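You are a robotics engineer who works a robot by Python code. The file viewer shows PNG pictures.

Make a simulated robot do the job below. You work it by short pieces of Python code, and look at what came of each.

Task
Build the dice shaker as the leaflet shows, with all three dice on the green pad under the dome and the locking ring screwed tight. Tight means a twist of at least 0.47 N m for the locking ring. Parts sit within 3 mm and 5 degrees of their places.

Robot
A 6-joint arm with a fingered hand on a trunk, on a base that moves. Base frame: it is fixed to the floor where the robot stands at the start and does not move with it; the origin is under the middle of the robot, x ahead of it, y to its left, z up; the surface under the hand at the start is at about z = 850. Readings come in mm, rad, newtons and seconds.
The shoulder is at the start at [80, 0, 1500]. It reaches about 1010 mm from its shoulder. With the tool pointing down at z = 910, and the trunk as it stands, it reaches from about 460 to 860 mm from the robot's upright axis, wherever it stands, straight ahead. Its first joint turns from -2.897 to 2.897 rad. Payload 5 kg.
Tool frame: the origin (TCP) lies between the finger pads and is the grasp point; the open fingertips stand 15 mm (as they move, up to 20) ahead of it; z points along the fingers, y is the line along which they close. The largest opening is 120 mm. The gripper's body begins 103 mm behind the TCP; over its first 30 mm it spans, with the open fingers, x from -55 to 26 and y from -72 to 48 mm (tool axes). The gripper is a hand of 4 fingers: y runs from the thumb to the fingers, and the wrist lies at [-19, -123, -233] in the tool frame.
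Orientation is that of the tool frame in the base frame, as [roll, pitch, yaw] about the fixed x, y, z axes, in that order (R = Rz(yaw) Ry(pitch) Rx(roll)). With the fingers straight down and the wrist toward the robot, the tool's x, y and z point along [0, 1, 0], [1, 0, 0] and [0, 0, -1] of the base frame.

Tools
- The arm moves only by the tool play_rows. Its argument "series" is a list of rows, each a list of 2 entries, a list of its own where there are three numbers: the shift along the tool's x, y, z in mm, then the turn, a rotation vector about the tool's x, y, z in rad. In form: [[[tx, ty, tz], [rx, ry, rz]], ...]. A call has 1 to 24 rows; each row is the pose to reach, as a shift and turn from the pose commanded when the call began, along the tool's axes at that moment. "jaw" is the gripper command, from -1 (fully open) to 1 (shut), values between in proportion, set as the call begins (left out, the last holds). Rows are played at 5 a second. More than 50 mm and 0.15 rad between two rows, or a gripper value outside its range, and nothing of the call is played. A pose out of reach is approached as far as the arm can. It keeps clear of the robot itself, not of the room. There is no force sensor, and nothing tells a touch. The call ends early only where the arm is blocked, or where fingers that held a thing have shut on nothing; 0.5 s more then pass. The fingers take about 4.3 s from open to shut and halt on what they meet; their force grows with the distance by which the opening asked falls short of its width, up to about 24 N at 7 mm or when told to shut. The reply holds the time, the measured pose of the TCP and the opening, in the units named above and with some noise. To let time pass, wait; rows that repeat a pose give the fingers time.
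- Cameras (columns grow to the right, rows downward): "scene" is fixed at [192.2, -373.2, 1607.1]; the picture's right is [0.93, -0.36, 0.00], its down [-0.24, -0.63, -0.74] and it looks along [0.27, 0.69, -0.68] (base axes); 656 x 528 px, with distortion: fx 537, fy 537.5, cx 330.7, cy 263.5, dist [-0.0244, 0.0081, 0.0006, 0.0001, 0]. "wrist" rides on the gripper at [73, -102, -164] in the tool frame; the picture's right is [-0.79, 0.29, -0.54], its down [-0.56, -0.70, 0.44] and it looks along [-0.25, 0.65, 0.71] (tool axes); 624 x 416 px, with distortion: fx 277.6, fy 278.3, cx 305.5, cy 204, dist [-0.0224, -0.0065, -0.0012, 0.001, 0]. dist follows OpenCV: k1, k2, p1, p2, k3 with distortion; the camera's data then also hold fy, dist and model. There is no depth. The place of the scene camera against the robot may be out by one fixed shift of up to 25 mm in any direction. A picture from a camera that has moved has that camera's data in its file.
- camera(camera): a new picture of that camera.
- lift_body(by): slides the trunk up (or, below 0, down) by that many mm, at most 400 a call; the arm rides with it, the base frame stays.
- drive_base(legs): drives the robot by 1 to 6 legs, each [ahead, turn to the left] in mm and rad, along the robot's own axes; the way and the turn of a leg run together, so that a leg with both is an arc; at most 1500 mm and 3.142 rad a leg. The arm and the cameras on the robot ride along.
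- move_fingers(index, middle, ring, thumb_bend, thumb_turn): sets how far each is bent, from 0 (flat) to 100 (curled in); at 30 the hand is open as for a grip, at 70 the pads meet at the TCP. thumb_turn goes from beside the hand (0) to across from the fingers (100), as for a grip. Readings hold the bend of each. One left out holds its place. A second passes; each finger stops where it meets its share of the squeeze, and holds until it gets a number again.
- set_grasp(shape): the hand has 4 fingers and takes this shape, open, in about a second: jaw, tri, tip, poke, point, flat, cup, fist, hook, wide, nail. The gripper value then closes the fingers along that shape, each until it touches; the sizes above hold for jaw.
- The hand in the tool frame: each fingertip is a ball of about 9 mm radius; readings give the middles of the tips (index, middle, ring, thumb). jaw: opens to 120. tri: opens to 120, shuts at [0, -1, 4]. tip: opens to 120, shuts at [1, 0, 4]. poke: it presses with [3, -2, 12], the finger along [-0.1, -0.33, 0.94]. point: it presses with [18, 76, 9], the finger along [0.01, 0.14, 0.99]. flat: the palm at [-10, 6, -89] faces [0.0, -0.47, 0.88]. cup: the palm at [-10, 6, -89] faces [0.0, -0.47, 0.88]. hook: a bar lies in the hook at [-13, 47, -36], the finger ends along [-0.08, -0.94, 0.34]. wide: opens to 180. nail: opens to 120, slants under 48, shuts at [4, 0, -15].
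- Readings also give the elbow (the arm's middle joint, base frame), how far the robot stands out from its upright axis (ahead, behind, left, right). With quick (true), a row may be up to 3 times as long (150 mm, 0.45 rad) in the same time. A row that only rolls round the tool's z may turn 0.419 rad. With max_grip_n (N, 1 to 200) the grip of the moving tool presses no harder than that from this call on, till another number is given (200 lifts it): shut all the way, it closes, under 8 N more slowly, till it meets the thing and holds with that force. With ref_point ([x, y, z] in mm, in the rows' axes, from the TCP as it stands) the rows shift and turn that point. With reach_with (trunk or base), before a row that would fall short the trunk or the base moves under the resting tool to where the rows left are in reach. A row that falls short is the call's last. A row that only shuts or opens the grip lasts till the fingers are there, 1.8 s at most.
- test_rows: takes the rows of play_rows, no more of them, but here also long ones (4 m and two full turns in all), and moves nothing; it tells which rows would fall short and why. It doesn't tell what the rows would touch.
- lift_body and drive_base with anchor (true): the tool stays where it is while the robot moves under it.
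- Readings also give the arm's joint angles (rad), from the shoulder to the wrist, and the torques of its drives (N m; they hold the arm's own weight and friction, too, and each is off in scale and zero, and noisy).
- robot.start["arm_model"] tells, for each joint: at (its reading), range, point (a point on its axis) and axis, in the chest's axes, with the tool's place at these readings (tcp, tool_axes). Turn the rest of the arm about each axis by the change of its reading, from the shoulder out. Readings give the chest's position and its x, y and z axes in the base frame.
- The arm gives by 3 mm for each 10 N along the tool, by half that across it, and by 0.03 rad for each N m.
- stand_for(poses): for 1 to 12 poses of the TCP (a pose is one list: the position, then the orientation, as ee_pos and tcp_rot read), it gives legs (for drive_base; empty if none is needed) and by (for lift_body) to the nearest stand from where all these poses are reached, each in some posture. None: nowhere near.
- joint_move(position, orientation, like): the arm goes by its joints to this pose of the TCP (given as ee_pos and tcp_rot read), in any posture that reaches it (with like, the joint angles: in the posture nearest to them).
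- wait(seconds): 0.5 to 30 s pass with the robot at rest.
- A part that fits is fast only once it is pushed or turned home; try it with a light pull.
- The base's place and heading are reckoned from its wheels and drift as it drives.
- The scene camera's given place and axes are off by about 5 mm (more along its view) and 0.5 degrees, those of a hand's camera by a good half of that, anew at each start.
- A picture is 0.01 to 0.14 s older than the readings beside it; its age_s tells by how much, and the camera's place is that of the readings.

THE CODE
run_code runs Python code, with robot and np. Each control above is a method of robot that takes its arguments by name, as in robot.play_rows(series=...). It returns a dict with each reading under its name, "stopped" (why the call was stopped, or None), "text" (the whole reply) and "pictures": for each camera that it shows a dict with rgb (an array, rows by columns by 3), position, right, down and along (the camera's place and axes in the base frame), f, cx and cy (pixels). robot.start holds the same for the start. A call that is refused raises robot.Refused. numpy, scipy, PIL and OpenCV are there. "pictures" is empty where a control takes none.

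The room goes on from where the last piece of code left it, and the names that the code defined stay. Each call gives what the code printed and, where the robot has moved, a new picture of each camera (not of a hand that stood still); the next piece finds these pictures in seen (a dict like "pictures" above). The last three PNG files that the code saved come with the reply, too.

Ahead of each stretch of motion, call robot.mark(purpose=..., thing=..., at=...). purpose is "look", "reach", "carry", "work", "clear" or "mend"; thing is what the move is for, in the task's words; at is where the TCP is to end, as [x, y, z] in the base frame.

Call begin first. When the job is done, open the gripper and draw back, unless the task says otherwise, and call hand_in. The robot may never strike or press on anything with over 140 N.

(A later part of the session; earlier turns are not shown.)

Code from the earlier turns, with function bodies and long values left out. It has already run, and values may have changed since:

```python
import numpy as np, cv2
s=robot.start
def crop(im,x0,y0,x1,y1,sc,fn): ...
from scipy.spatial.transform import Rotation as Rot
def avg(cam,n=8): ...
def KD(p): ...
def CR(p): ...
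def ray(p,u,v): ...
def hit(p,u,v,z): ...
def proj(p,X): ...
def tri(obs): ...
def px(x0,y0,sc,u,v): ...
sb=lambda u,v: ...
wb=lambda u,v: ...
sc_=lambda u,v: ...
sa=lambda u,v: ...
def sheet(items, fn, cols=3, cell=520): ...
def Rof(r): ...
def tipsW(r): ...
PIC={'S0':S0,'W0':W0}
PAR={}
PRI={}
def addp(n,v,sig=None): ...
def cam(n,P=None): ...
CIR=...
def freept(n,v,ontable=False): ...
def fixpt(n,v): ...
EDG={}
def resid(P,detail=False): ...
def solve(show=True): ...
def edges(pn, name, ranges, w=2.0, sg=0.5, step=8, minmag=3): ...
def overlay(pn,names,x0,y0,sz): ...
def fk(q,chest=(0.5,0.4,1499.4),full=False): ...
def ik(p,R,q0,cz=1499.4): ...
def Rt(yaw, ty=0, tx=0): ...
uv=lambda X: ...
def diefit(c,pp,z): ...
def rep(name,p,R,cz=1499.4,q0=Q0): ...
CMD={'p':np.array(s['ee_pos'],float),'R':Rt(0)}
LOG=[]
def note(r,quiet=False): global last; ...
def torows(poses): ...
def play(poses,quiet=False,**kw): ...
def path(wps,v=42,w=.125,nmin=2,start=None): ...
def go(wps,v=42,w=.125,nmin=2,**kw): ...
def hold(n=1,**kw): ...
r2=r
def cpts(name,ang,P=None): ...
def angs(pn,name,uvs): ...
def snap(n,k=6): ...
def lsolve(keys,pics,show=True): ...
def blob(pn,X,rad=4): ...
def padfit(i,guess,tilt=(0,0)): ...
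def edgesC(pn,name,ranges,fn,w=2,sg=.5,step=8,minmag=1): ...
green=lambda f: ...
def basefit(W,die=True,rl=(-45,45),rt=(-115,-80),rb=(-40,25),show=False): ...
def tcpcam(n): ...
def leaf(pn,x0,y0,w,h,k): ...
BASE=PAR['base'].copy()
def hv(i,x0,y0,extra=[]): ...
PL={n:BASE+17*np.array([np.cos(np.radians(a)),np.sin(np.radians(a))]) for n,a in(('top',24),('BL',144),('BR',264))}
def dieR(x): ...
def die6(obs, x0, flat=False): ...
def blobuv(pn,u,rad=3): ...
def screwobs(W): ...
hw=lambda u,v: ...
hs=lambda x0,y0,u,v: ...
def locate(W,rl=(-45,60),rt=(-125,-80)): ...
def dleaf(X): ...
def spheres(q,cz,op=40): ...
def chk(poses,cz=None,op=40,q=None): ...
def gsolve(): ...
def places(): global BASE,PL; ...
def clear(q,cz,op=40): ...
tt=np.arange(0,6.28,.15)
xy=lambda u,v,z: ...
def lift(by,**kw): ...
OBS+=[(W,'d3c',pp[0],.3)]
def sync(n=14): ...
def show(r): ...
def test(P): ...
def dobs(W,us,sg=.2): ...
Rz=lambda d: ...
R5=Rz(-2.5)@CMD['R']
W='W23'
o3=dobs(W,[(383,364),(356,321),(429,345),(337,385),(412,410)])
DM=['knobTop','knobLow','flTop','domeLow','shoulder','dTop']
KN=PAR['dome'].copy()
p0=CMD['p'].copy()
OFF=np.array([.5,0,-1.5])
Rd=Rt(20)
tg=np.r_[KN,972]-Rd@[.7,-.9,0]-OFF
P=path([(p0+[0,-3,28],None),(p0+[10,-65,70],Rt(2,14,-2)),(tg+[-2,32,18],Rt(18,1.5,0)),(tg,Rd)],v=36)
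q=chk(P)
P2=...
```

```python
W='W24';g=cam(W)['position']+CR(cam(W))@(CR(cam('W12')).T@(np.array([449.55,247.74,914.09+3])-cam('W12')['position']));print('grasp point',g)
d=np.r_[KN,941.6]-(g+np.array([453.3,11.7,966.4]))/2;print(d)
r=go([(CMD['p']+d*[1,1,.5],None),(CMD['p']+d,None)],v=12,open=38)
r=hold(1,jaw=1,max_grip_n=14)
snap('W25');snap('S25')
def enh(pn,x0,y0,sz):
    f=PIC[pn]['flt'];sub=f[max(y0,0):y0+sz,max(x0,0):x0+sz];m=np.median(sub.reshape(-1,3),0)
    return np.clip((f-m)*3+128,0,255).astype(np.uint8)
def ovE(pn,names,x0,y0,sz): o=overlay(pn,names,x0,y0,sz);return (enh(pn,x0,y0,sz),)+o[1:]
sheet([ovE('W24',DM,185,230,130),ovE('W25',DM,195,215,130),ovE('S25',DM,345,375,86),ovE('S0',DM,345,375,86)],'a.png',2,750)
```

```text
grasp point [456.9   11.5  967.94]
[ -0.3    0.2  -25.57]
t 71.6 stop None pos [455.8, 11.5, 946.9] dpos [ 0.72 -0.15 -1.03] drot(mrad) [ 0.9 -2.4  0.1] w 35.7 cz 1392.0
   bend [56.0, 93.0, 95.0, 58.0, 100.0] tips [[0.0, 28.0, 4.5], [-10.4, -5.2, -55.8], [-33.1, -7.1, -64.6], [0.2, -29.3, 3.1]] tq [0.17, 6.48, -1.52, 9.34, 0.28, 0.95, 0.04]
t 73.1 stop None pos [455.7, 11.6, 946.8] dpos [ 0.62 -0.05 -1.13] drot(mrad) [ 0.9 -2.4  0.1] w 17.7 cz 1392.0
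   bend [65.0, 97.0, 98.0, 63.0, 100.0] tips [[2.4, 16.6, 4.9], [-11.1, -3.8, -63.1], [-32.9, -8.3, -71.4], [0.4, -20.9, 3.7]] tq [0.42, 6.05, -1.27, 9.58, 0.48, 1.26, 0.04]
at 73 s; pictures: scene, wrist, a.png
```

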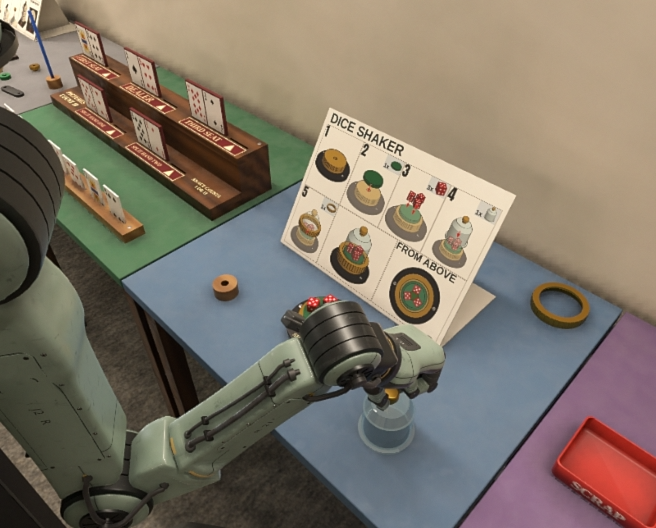

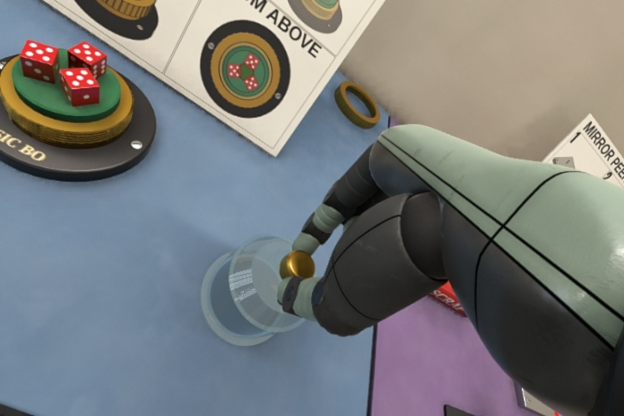

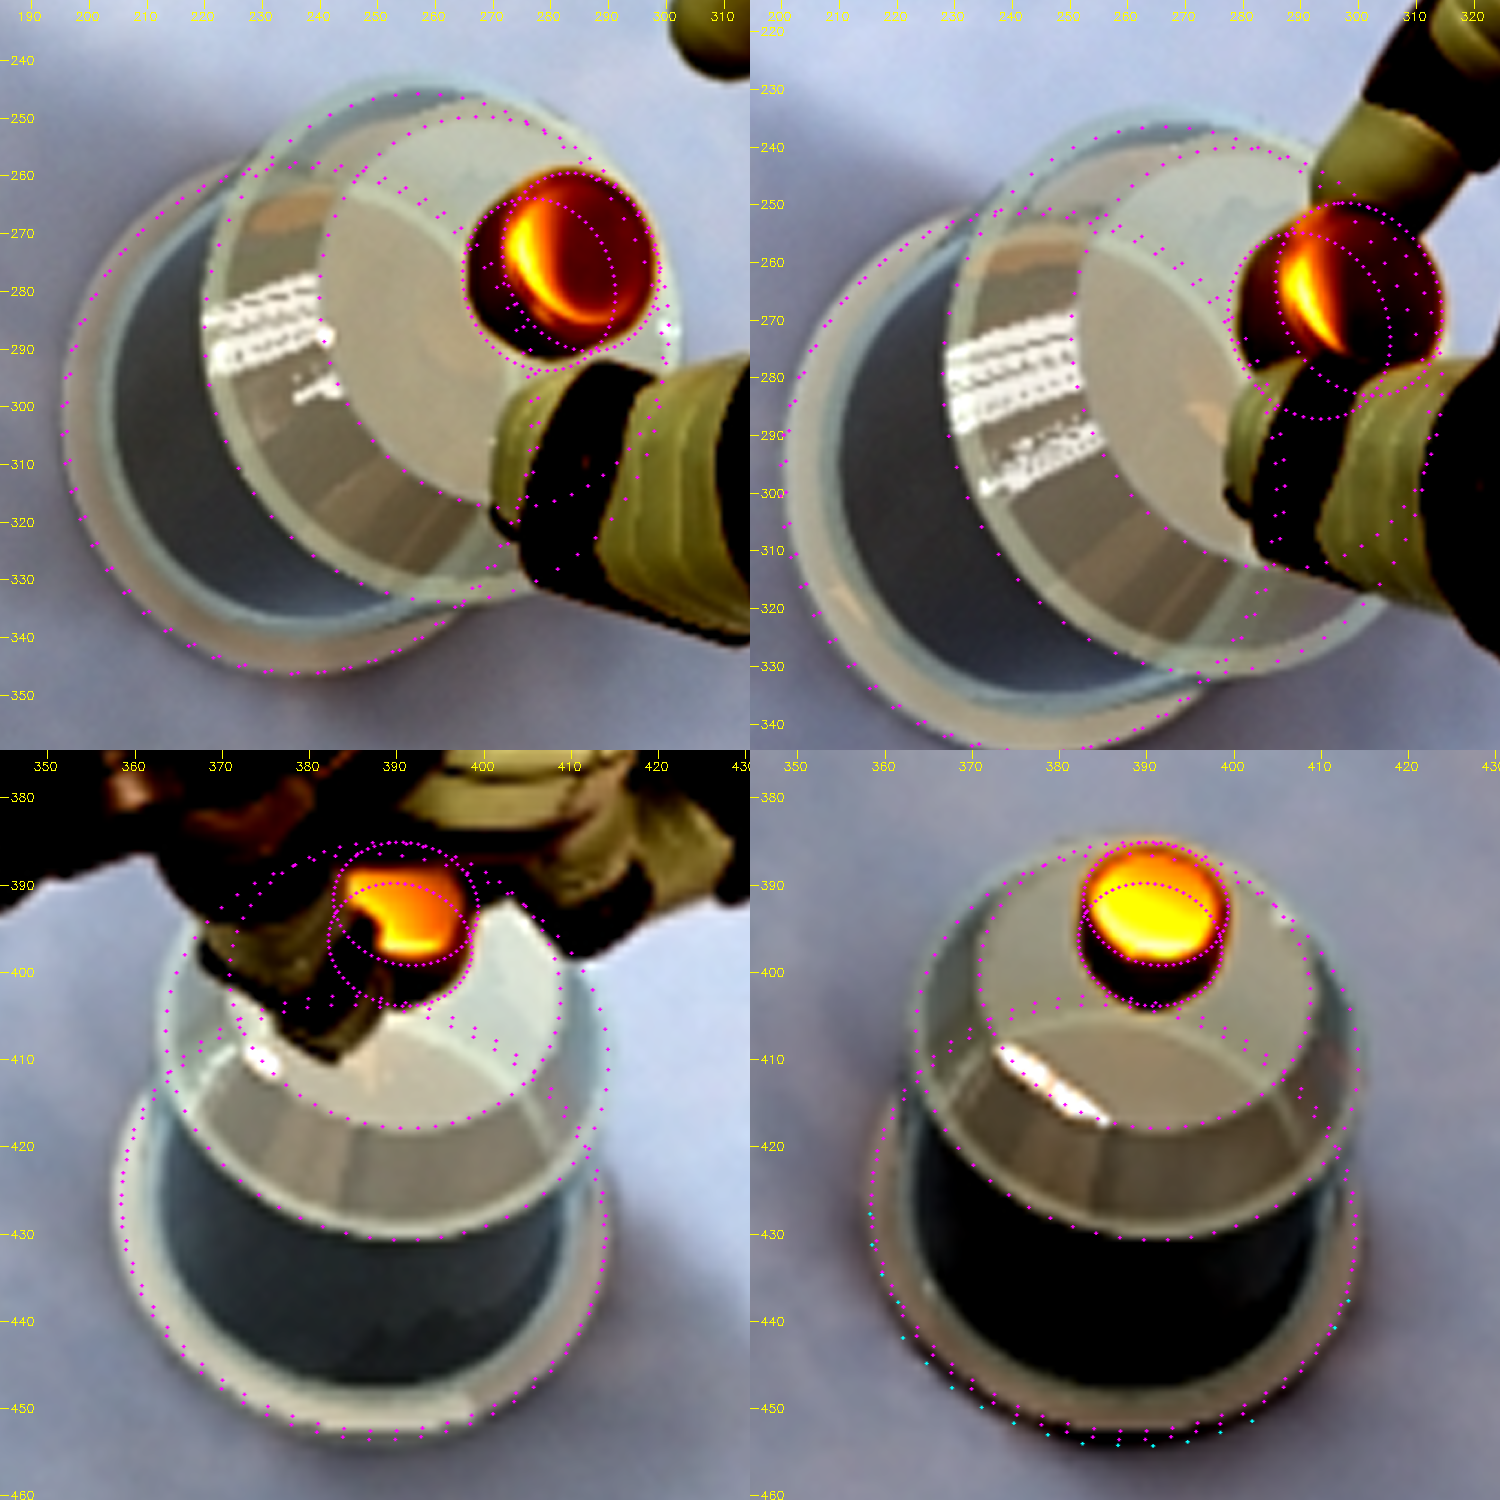

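```python
EDG.pop(('S0','domeLow'));OBS=[o for o in OBS if o[1]!='domec']
addp('rDi',36.5);CIR['flIn']=lambda P:(P['dome'],P['zt']+P['tDf'],P['rDi'])
PAR['rDf'][:]=44.5;PAR['tDf'][:]=4;PAR['rDs'][:]=39.3;PAR['hDs'][:]=59.5;PAR['rDt'][:]=28.7;PAR['hDt'][:]=76
PRI['tDf']=(np.array([4.]),np.array(2.))
for it in range(2):
    w=1.6 if it==0 else 1.
    edges('W24','flTop',[(-110,-60)],w);edges('W24','domeLow',[(-30,45)],w);edges('W24','flIn',[(-110,45)],w);edges('W24','shoulder',[(-150,30)],w);edges('W24','dTop',[(-120,20)],w)
    edges('S0','flTop',[(-105,105)],w*.8);edges('S0','flIn',[(-90,90)],w*.8);edges('S0','shoulder',[(-60,60)],w*.8);edges('S0','dTop',[(-100,100)],w)
    edges('W21','flTop',[(-130,-60)],w);edges('W21','flIn',[(-110,-20)],w);edges('W21','shoulder',[(-130,-20)],w)
    edges('W24','footLow',[(-40,80)],1.5);edges('W24','brass',[(-60,60)],1.2)
    lsolve(['dome','rDf','tDf','rDi','rDs','hDs','rDt','hDt','eW24'],['S0','W24','W21'],False)
print({k:PAR[k].round(2).tolist() for k in['dome','rDf','tDf','rDi','rDs','hDs','rDt','hDt','eW24']})
DM=['flTop','flIn','shoulder','dTop']
sheet([ovE('W24',DM,185,230,130),ovE('S0',DM,345,375,86)],'b.png',2,750)
robot.mark(purpose='carry',thing='dome',at=[*BASE.round(1).tolist(),983])
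p0=CMD['p'].copy();dxy=p0[:2]-KN+[1,0];zb=p0[2]-849.7   # commanded TCP height over the dome's rim
P=path([(p0+[0,0,28],None),(np.r_[KN*.5+BASE*.5+[10,0],924+zb],Rt(23)),(np.r_[BASE+dxy+[3,-30],928+zb],Rt(26)),(np.r_[BASE+dxy,922+zb],Rt(26))],v=28);chk(P);test(P)
r=play(P)
snap('W26');snap('S26');locate('W26')
sheet([(PIC['W26']['rgb'],170,215,160),(PIC['S26']['rgb'],275,245,110)],'a.png',2,780)
```

```text
{'dome': [454.93, 11.93], 'rDf': [44.09], 'tDf': [3.11], 'rDi': [36.2], 'rDs': [38.52], 'hDs': [57.14], 'rDt': [28.83], 'hDt': [75.67], 'eW24': [-0.31, 0.97, 0.4, -0.0, 0.0, -0.0]}
rows 12 ikerr 0.0 {'upper': 391, 'fore': 340, 'wrist': 350, 'neck': 249, 'palm': 168, 'cam': 318, 'fing': 134, 'wall': 377, 'tab': 121} qmin [-0.59 -0.1   2.43 -0.08 -1.94 -0.38] qmax [ 0.18  0.11  2.53  0.32 -1.75  0.08]
every row is in reach
t 75.9 stop None pos [435.3, 242.6, 1018.9] dpos [-0.71  2.17 -1.33] drot(mrad) [-5.2 -0.8 -1.6] w 17.7 cz 1392.0
   bend [65.0, 100.0, 100.0, 63.0, 100.0] tips [[2.4, 16.6, 4.9], [-10.9, -1.6, -69.5], [-32.8, -4.8, -77.6], [0.4, -20.9, 3.7]] tq [0.82, 11.16, -1.26, 8.51, -0.2, 1.32, 0.08]
eW26 [0.136, 0.419, 0.044, -0.003, 0.001, -0.0] +- [0.67, 0.818, 0.644, 0.002, 0.002, 0.003]
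{('W26', 'scL'): [0.38, -0.19], ('W26', 'footLow'): [-0.13, 0.55, 13.0], ('W26', 'footTop'): [0.08, 0.15, 6.0]}
at 76 s; pictures: scene, wrist, b.png, a.png
```

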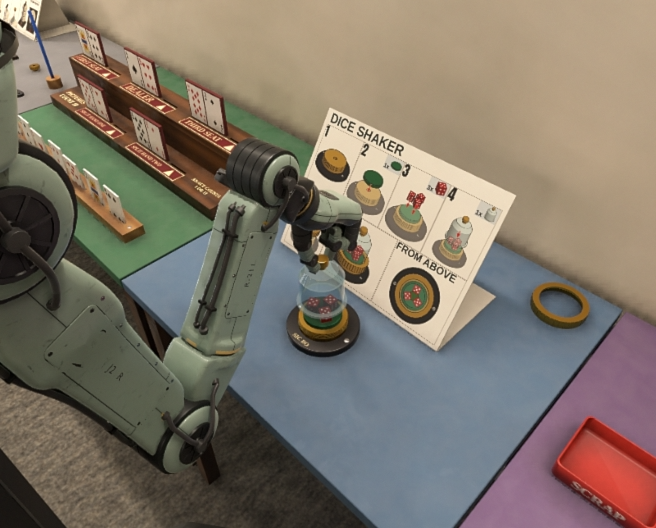

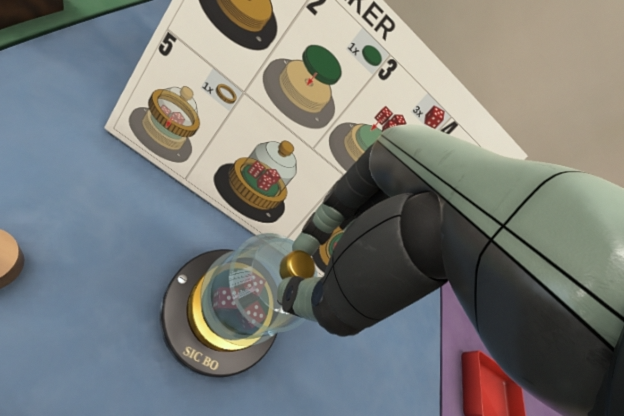

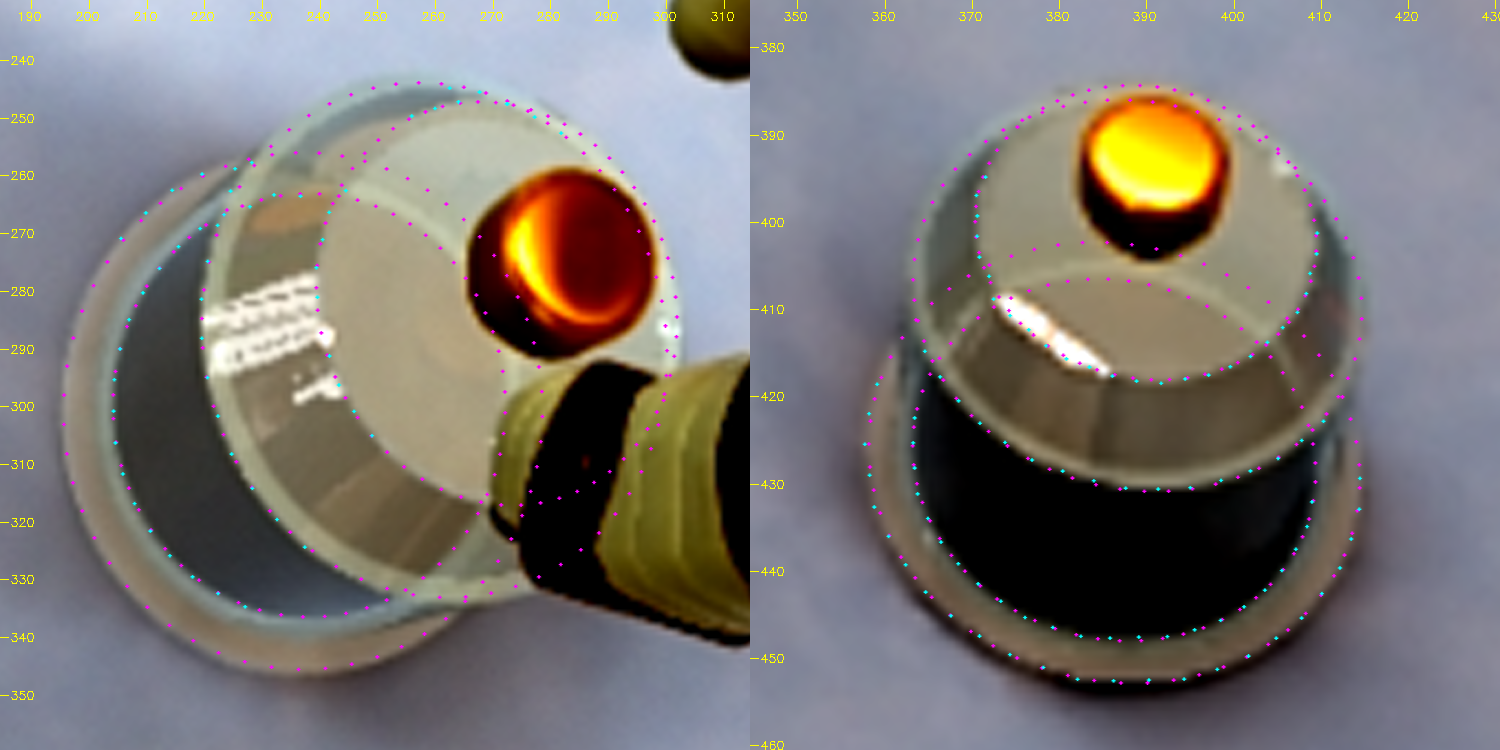

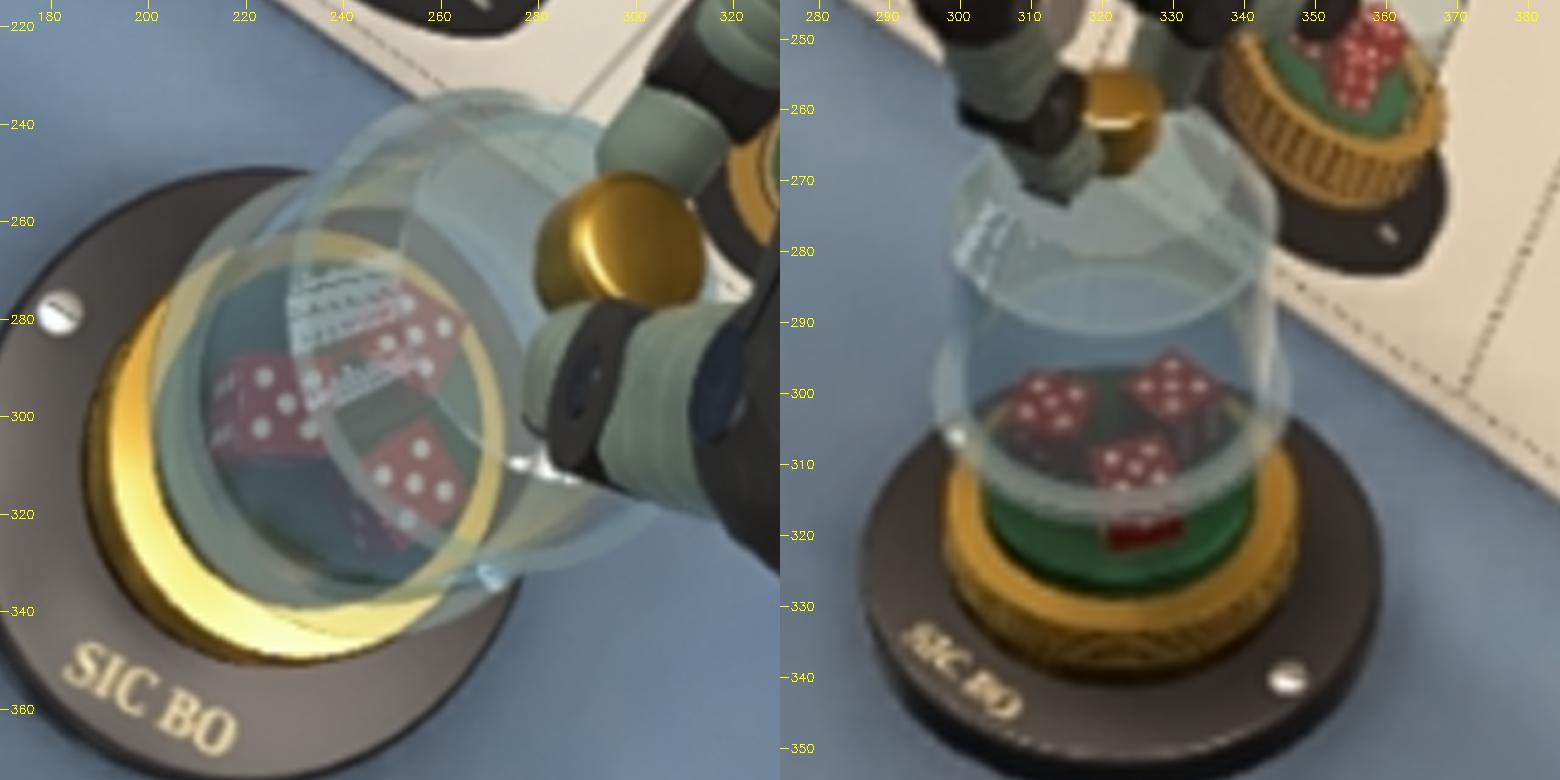

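```python
def domefit(i,guess,tilt=(0,0),w0=2.0,fn='a.png',wr=None):
    W,S='W%d'%i,'S%d'%i;hp,ht='dp%d'%i,'dt%d'%i;addp(hp,guess);addp(ht,tilt,.1);N={}
    for n,h,r_ in(('flTop','tDf','rDf'),('flIn','tDf','rDi'),('shoulder','hDs','rDs'),('dTop','hDt','rDt')):
        N[n]=n+str(i);CIR[N[n]]=lambda P,h=h,r_=r_:(P[hp][:2]-P[ht]*P[h],P[hp][2]+P[h],P[r_],P[ht])
    for it in range(3):
        w=w0 if it==0 else 1.1
        edges(W,N['flTop'],[(-110,-55)],w);edges(W,N['flIn'],[(-105,-20)],w);edges(W,N['shoulder'],[(-135,-75),(-10,60)],w);edges(W,N['dTop'],[(-120,-70)],w)
        edges(S,N['flTop'],[(-105,105)],w*.8);edges(S,N['flIn'],[(-70,70)],w*.8);edges(S,N['shoulder'],[(-90,60)],w*.8)
        lsolve([hp,ht],[W,S],it==2)
    print('rim centre - base',PAR[hp][:2]-BASE,'height over brass',PAR[hp][2]-886.5)
    sheet([overlay(W,list(N.values()),170,215,160),overlay(S,list(N.values()),275,245,110)],fn,2,780)
domefit(26,[434,242,921.5],(-.015,0))
```

```text
dp26 [433.442, 243.155, 923.56] +- [0.252, 0.202, 0.376]
dt26 [-0.011, 0.009] +- [0.004, 0.005]
{('W26', 'scL'): [0.38, -0.19], ('W26', 'footLow'): [-0.13, 0.55, 13.0], ('W26', 'footTop'): [0.08, 0.15, 6.0], ('W26', 'flTop26'): [0.57, 0.28, 3.0], ('W26', 'flIn26'): [-0.04, 0.41, 9.0], ('W26', 'shoulder26'): [0.01, 0.43, 13.0], ('W26', 'dTop26'): [-0.52, 0.18, 2.0], ('S26', 'flTop26'): [0.21, 0.31, 20.0], ('S26', 'flIn26'): [0.02, 0.11, 17.0], ('S26', 'shoulder26'): [-0.22, 0.31, 14.0]}
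rim centre - base [-1.28  2.57] height over brass 37.05990806830016
at 76 s; pictures: a.png
```

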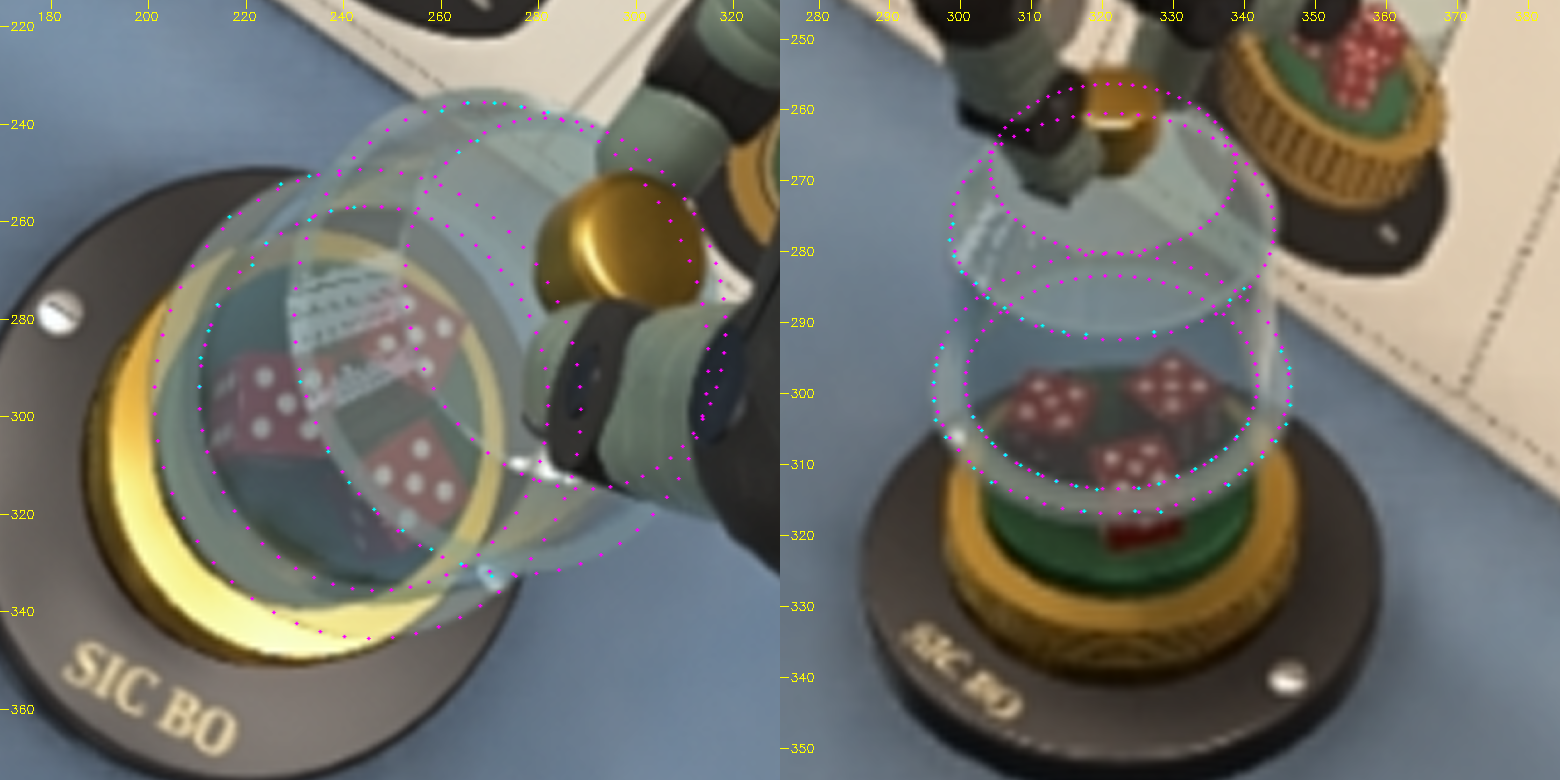

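```python
r=go([(CMD['p']+[1.3,-2.2,-7],None),(CMD['p']+[1.3,-2.2,-23.5],None)],v=8)
snap('W27');snap('S27');locate('W27');domefit(27,PAR['dp26']+[1.3,-2.2,-23.5],PAR['dt26'])
```

```text
t 77.2 stop None pos [437.6, 238.4, 995.9] dpos [ 0.29  0.17 -0.83] drot(mrad) [-4.3 -0.3 -1.6] w 16.4 cz 1392.0
   bend [64.0, 100.0, 100.0, 63.0, 100.0] tips [[2.4, 16.6, 4.9], [-10.9, -1.6, -69.5], [-32.8, -4.8, -77.6], [0.5, -19.6, 3.4]] tq [-0.03, 10.2, -0.97, 8.82, -0.24, 1.27, 0.17]
eW27 [-0.248, 0.002, -0.466, -0.001, -0.002, 0.0] +- [0.711, 0.634, 0.692, 0.002, 0.002, 0.003]
{('W27', 'scL'): [0.26, 0.15], ('W27', 'footLow'): [-0.14, 0.51, 14.0], ('W27', 'footTop'): [0.0, 0.21, 6.0]}
dp27 [434.528, 239.52, 898.744] +- [0.264, 0.18, 0.338]
dt27 [-0.012, -0.015] +- [0.004, 0.004]
{('W27', 'scL'): [0.26, 0.15], ('W27', 'footLow'): [-0.14, 0.51, 14.0], ('W27', 'footTop'): [0.0, 0.21, 6.0], ('W27', 'flTop27'): [0.32, 0.23, 5.0], ('W27', 'flIn27'): [-0.1, 0.35, 9.0], ('W27', 'shoulder27'): [0.13, 0.52, 12.0], ('W27', 'dTop27'): [-0.15, 0.29, 5.0], ('S27', 'flTop27'): [0.27, 0.21, 21.0], ('S27', 'flIn27'): [0.04, 0.1, 18.0], ('S27', 'shoulder27'): [-0.1, 0.24, 18.0]}
rim centre - base [-0.2  -1.07] height over brass 12.243733662012119
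at 77 s; pictures: scene, wrist, a.png
```

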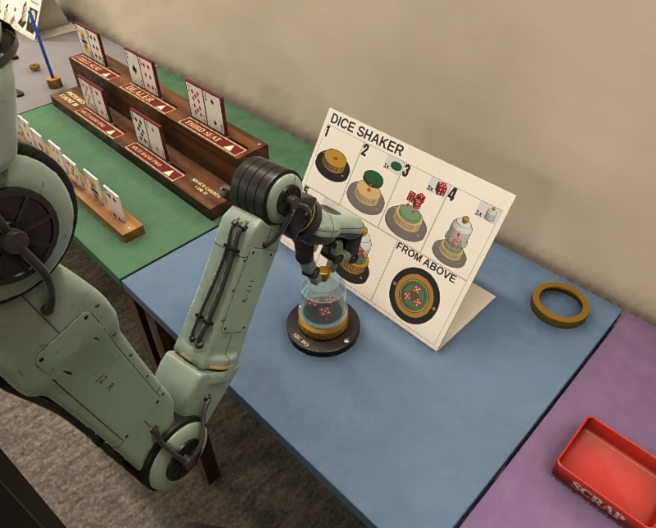

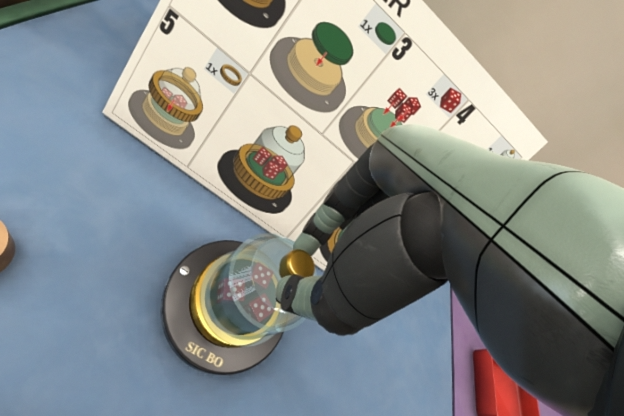

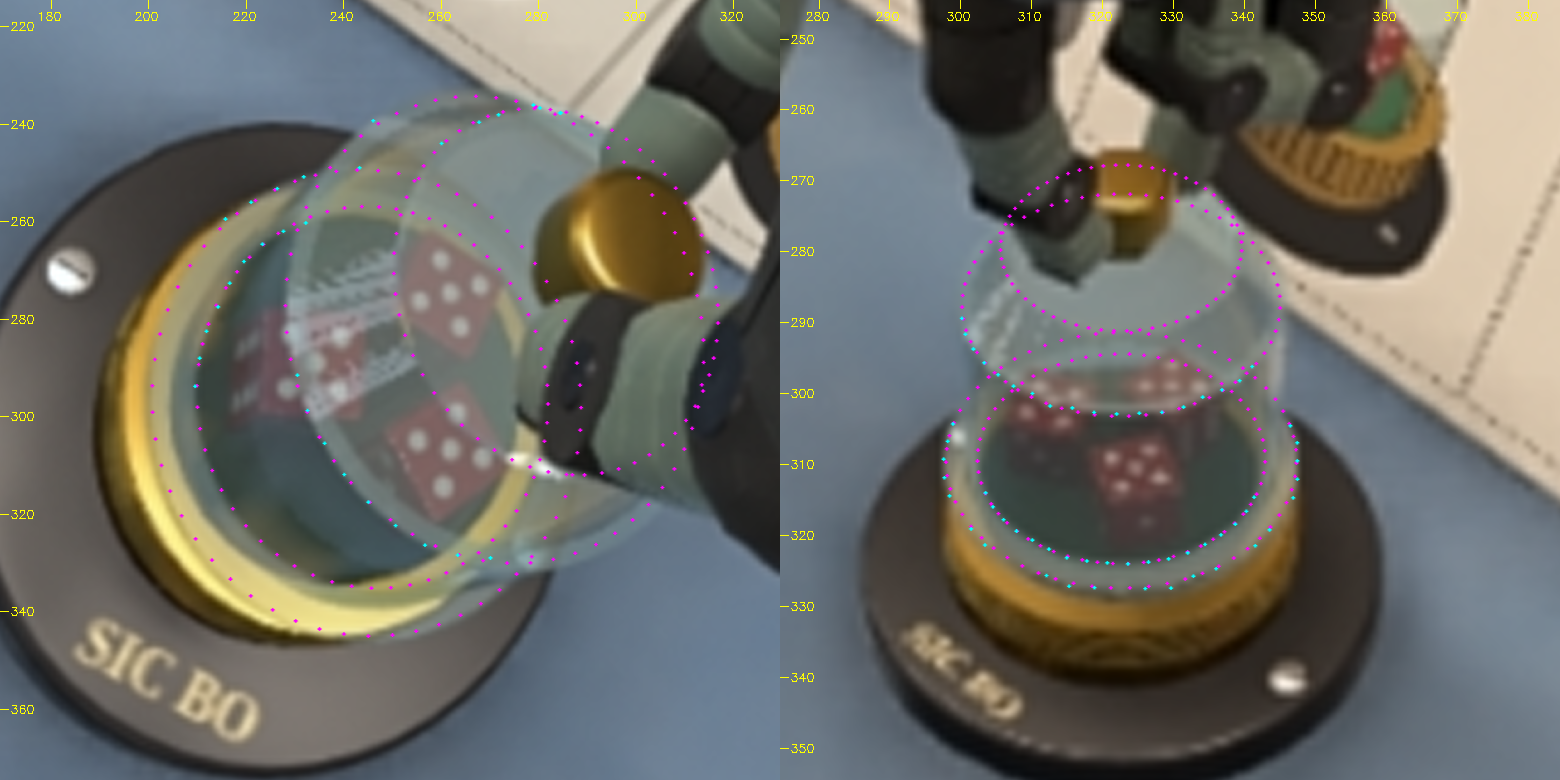

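```python
r=go([(CMD['p']+[0,.8,-2],None),(CMD['p']+[-.3,.6,-12.5],None)],v=3)
snap('W28');snap('S28');locate('W28');domefit(28,np.r_[BASE,887],PAR['dt27']*.5)
```

```text
t 78.7 stop None pos [437.7, 237.8, 983.5] dpos [ 0.69 -1.03 -0.73] drot(mrad) [-3.3 -2.3 -1.6] w 17.1 cz 1392.0
   bend [64.0, 100.0, 100.0, 63.0, 100.0] tips [[2.4, 16.6, 4.9], [-10.9, -1.6, -69.5], [-32.8, -4.8, -77.6], [0.5, -19.6, 3.4]] tq [0.62, 8.89, -1.14, 8.88, -0.3, 1.24, 0.11]
eW28 [-0.005, -0.296, 0.151, 0.001, -0.0, 0.001] +- [0.626, 0.661, 0.586, 0.002, 0.002, 0.003]
{('W28', 'scL'): [0.21, -0.29], ('W28', 'footLow'): [-0.12, 0.45, 14.0], ('W28', 'footTop'): [0.08, 0.1, 6.0]}
dp28 [434.399, 240.455, 886.978] +- [0.258, 0.154, 0.342]
dt28 [-0.011, -0.0] +- [0.004, 0.003]
{('W28', 'scL'): [0.21, -0.29], ('W28', 'footLow'): [-0.12, 0.45, 14.0], ('W28', 'footTop'): [0.08, 0.1, 6.0], ('W28', 'flTop28'): [0.15, 0.26, 7.0], ('W28', 'flIn28'): [0.14, 0.32, 10.0], ('W28', 'shoulder28'): [0.12, 0.42, 14.0], ('W28', 'dTop28'): [-0.02, 0.5, 7.0], ('S28', 'flTop28'): [0.35, 0.21, 21.0], ('S28', 'flIn28'): [0.19, 0.11, 18.0], ('S28', 'shoulder28'): [-0.25, 0.25, 18.0]}
rim centre - base [-0.32 -0.13] height over brass 0.4778027786015855
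at 79 s; pictures: scene, wrist, a.png
```

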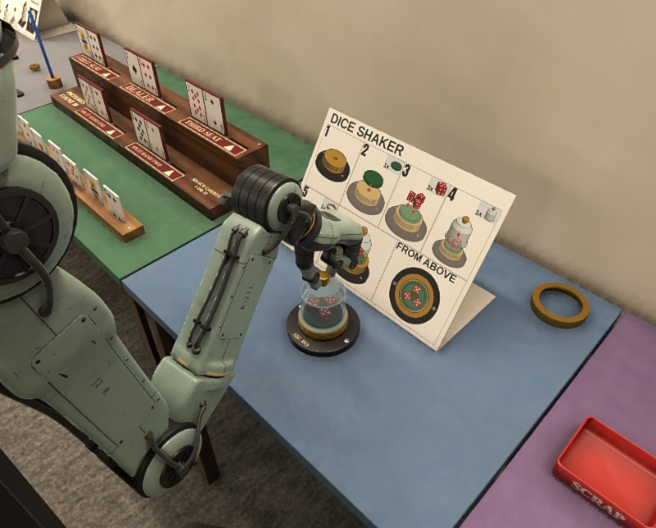

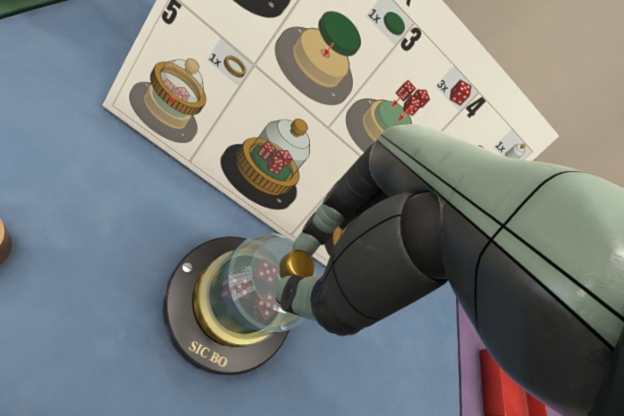

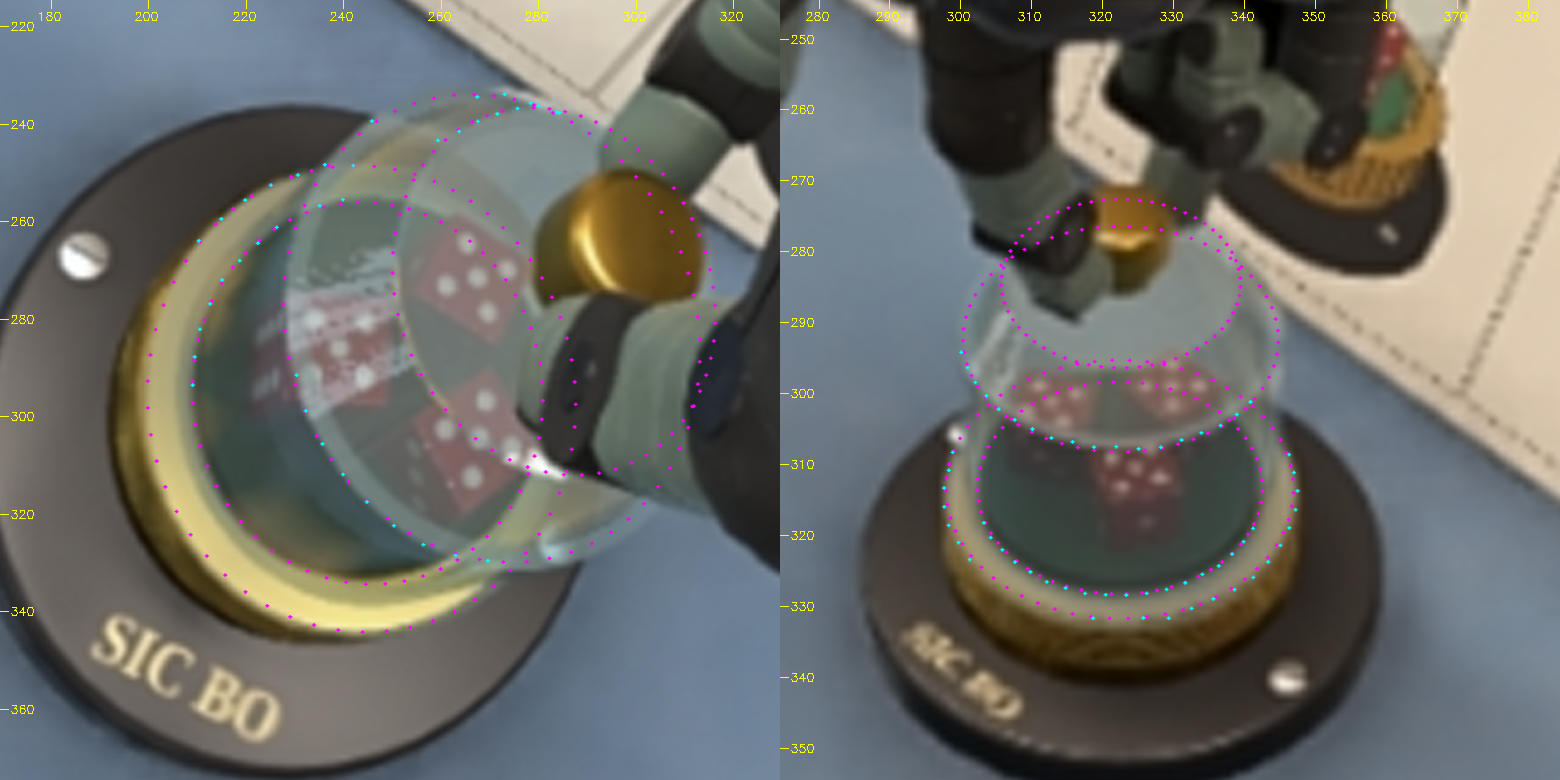

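```python
r=play([(CMD['p']+[-.5,0,-1.2],CMD['R'])]*3,open=48)
snap('W29');snap('S29');locate('W29');domefit(29,np.r_[BASE,886.5],(0,0))
def rd(t): return [l[0] for l in LOG if abs(l[0]['t']-t)<.05][-1]
def toolov(pn,rr,x0,y0,sz):
    R=Rof(rr);p=np.array(rr['ee_pos']);L=[]
    ys=np.arange(-40,41,5.)
    for x_,col in((-50,(255,0,0)),(-10,(255,255,0)),(22,(0,255,255))):
        L.append((proj(cam(pn),p+np.c_[x_+0*ys,ys,-89+.534*(ys-6)]@R.T),col))
    return (PIC[pn]['rgb'],x0,y0,sz,L)
sheet([toolov('S0',s,105,0,120),toolov('S2',r2,165,200,110),toolov('W0',s,290,110,170),toolov('S22',rd(65.1),265,245,105)],'b.png',2,750)
```

```text
t 79.8 stop None pos [437.2, 238.6, 983.7] dpos [ 0.69 -0.23  0.67] drot(mrad) [-3.3 -2.3 -1.6] w 33.7 cz 1392.0
   bend [58.0, 99.0, 100.0, 58.0, 100.0] tips [[0.3, 26.0, 4.9], [-11.2, -2.0, -66.8], [-33.0, -7.2, -74.7], [1.0, -30.5, 3.8]] tq [0.85, 9.81, -0.73, 8.6, -0.35, 1.2, 0.16]
eW29 [0.248, 0.275, -0.304, -0.002, 0.001, -0.0] +- [0.662, 0.709, 0.644, 0.002, 0.002, 0.003]
{('W29', 'scL'): [0.1, -0.14], ('W29', 'footLow'): [-0.08, 0.32, 14.0], ('W29', 'footTop'): [-0.09, 0.46, 6.0]}
dp29 [435.334, 240.87, 885.924] +- [0.248, 0.147, 0.349]
dt29 [0.001, -0.006] +- [0.004, 0.003]
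{('W29', 'scL'): [0.1, -0.14], ('W29', 'footLow'): [-0.08, 0.32, 14.0], ('W29', 'footTop'): [-0.09, 0.46, 6.0], ('W29', 'flTop29'): [0.18, 0.14, 6.0], ('W29', 'flIn29'): [-0.06, 0.22, 11.0], ('W29', 'shoulder29'): [0.23, 0.44, 14.0], ('W29', 'dTop29'): [0.13, 0.51, 7.0], ('S29', 'flTop29'): [0.29, 0.19, 19.0], ('S29', 'flIn29'): [0.17, 0.13, 18.0], ('S29', 'shoulder29'): [-0.02, 0.16, 17.0]}
rim centre - base [0.61 0.28] height over brass -0.5764875605042334
at 80 s; pictures: scene, wrist, a.png, b.png
```

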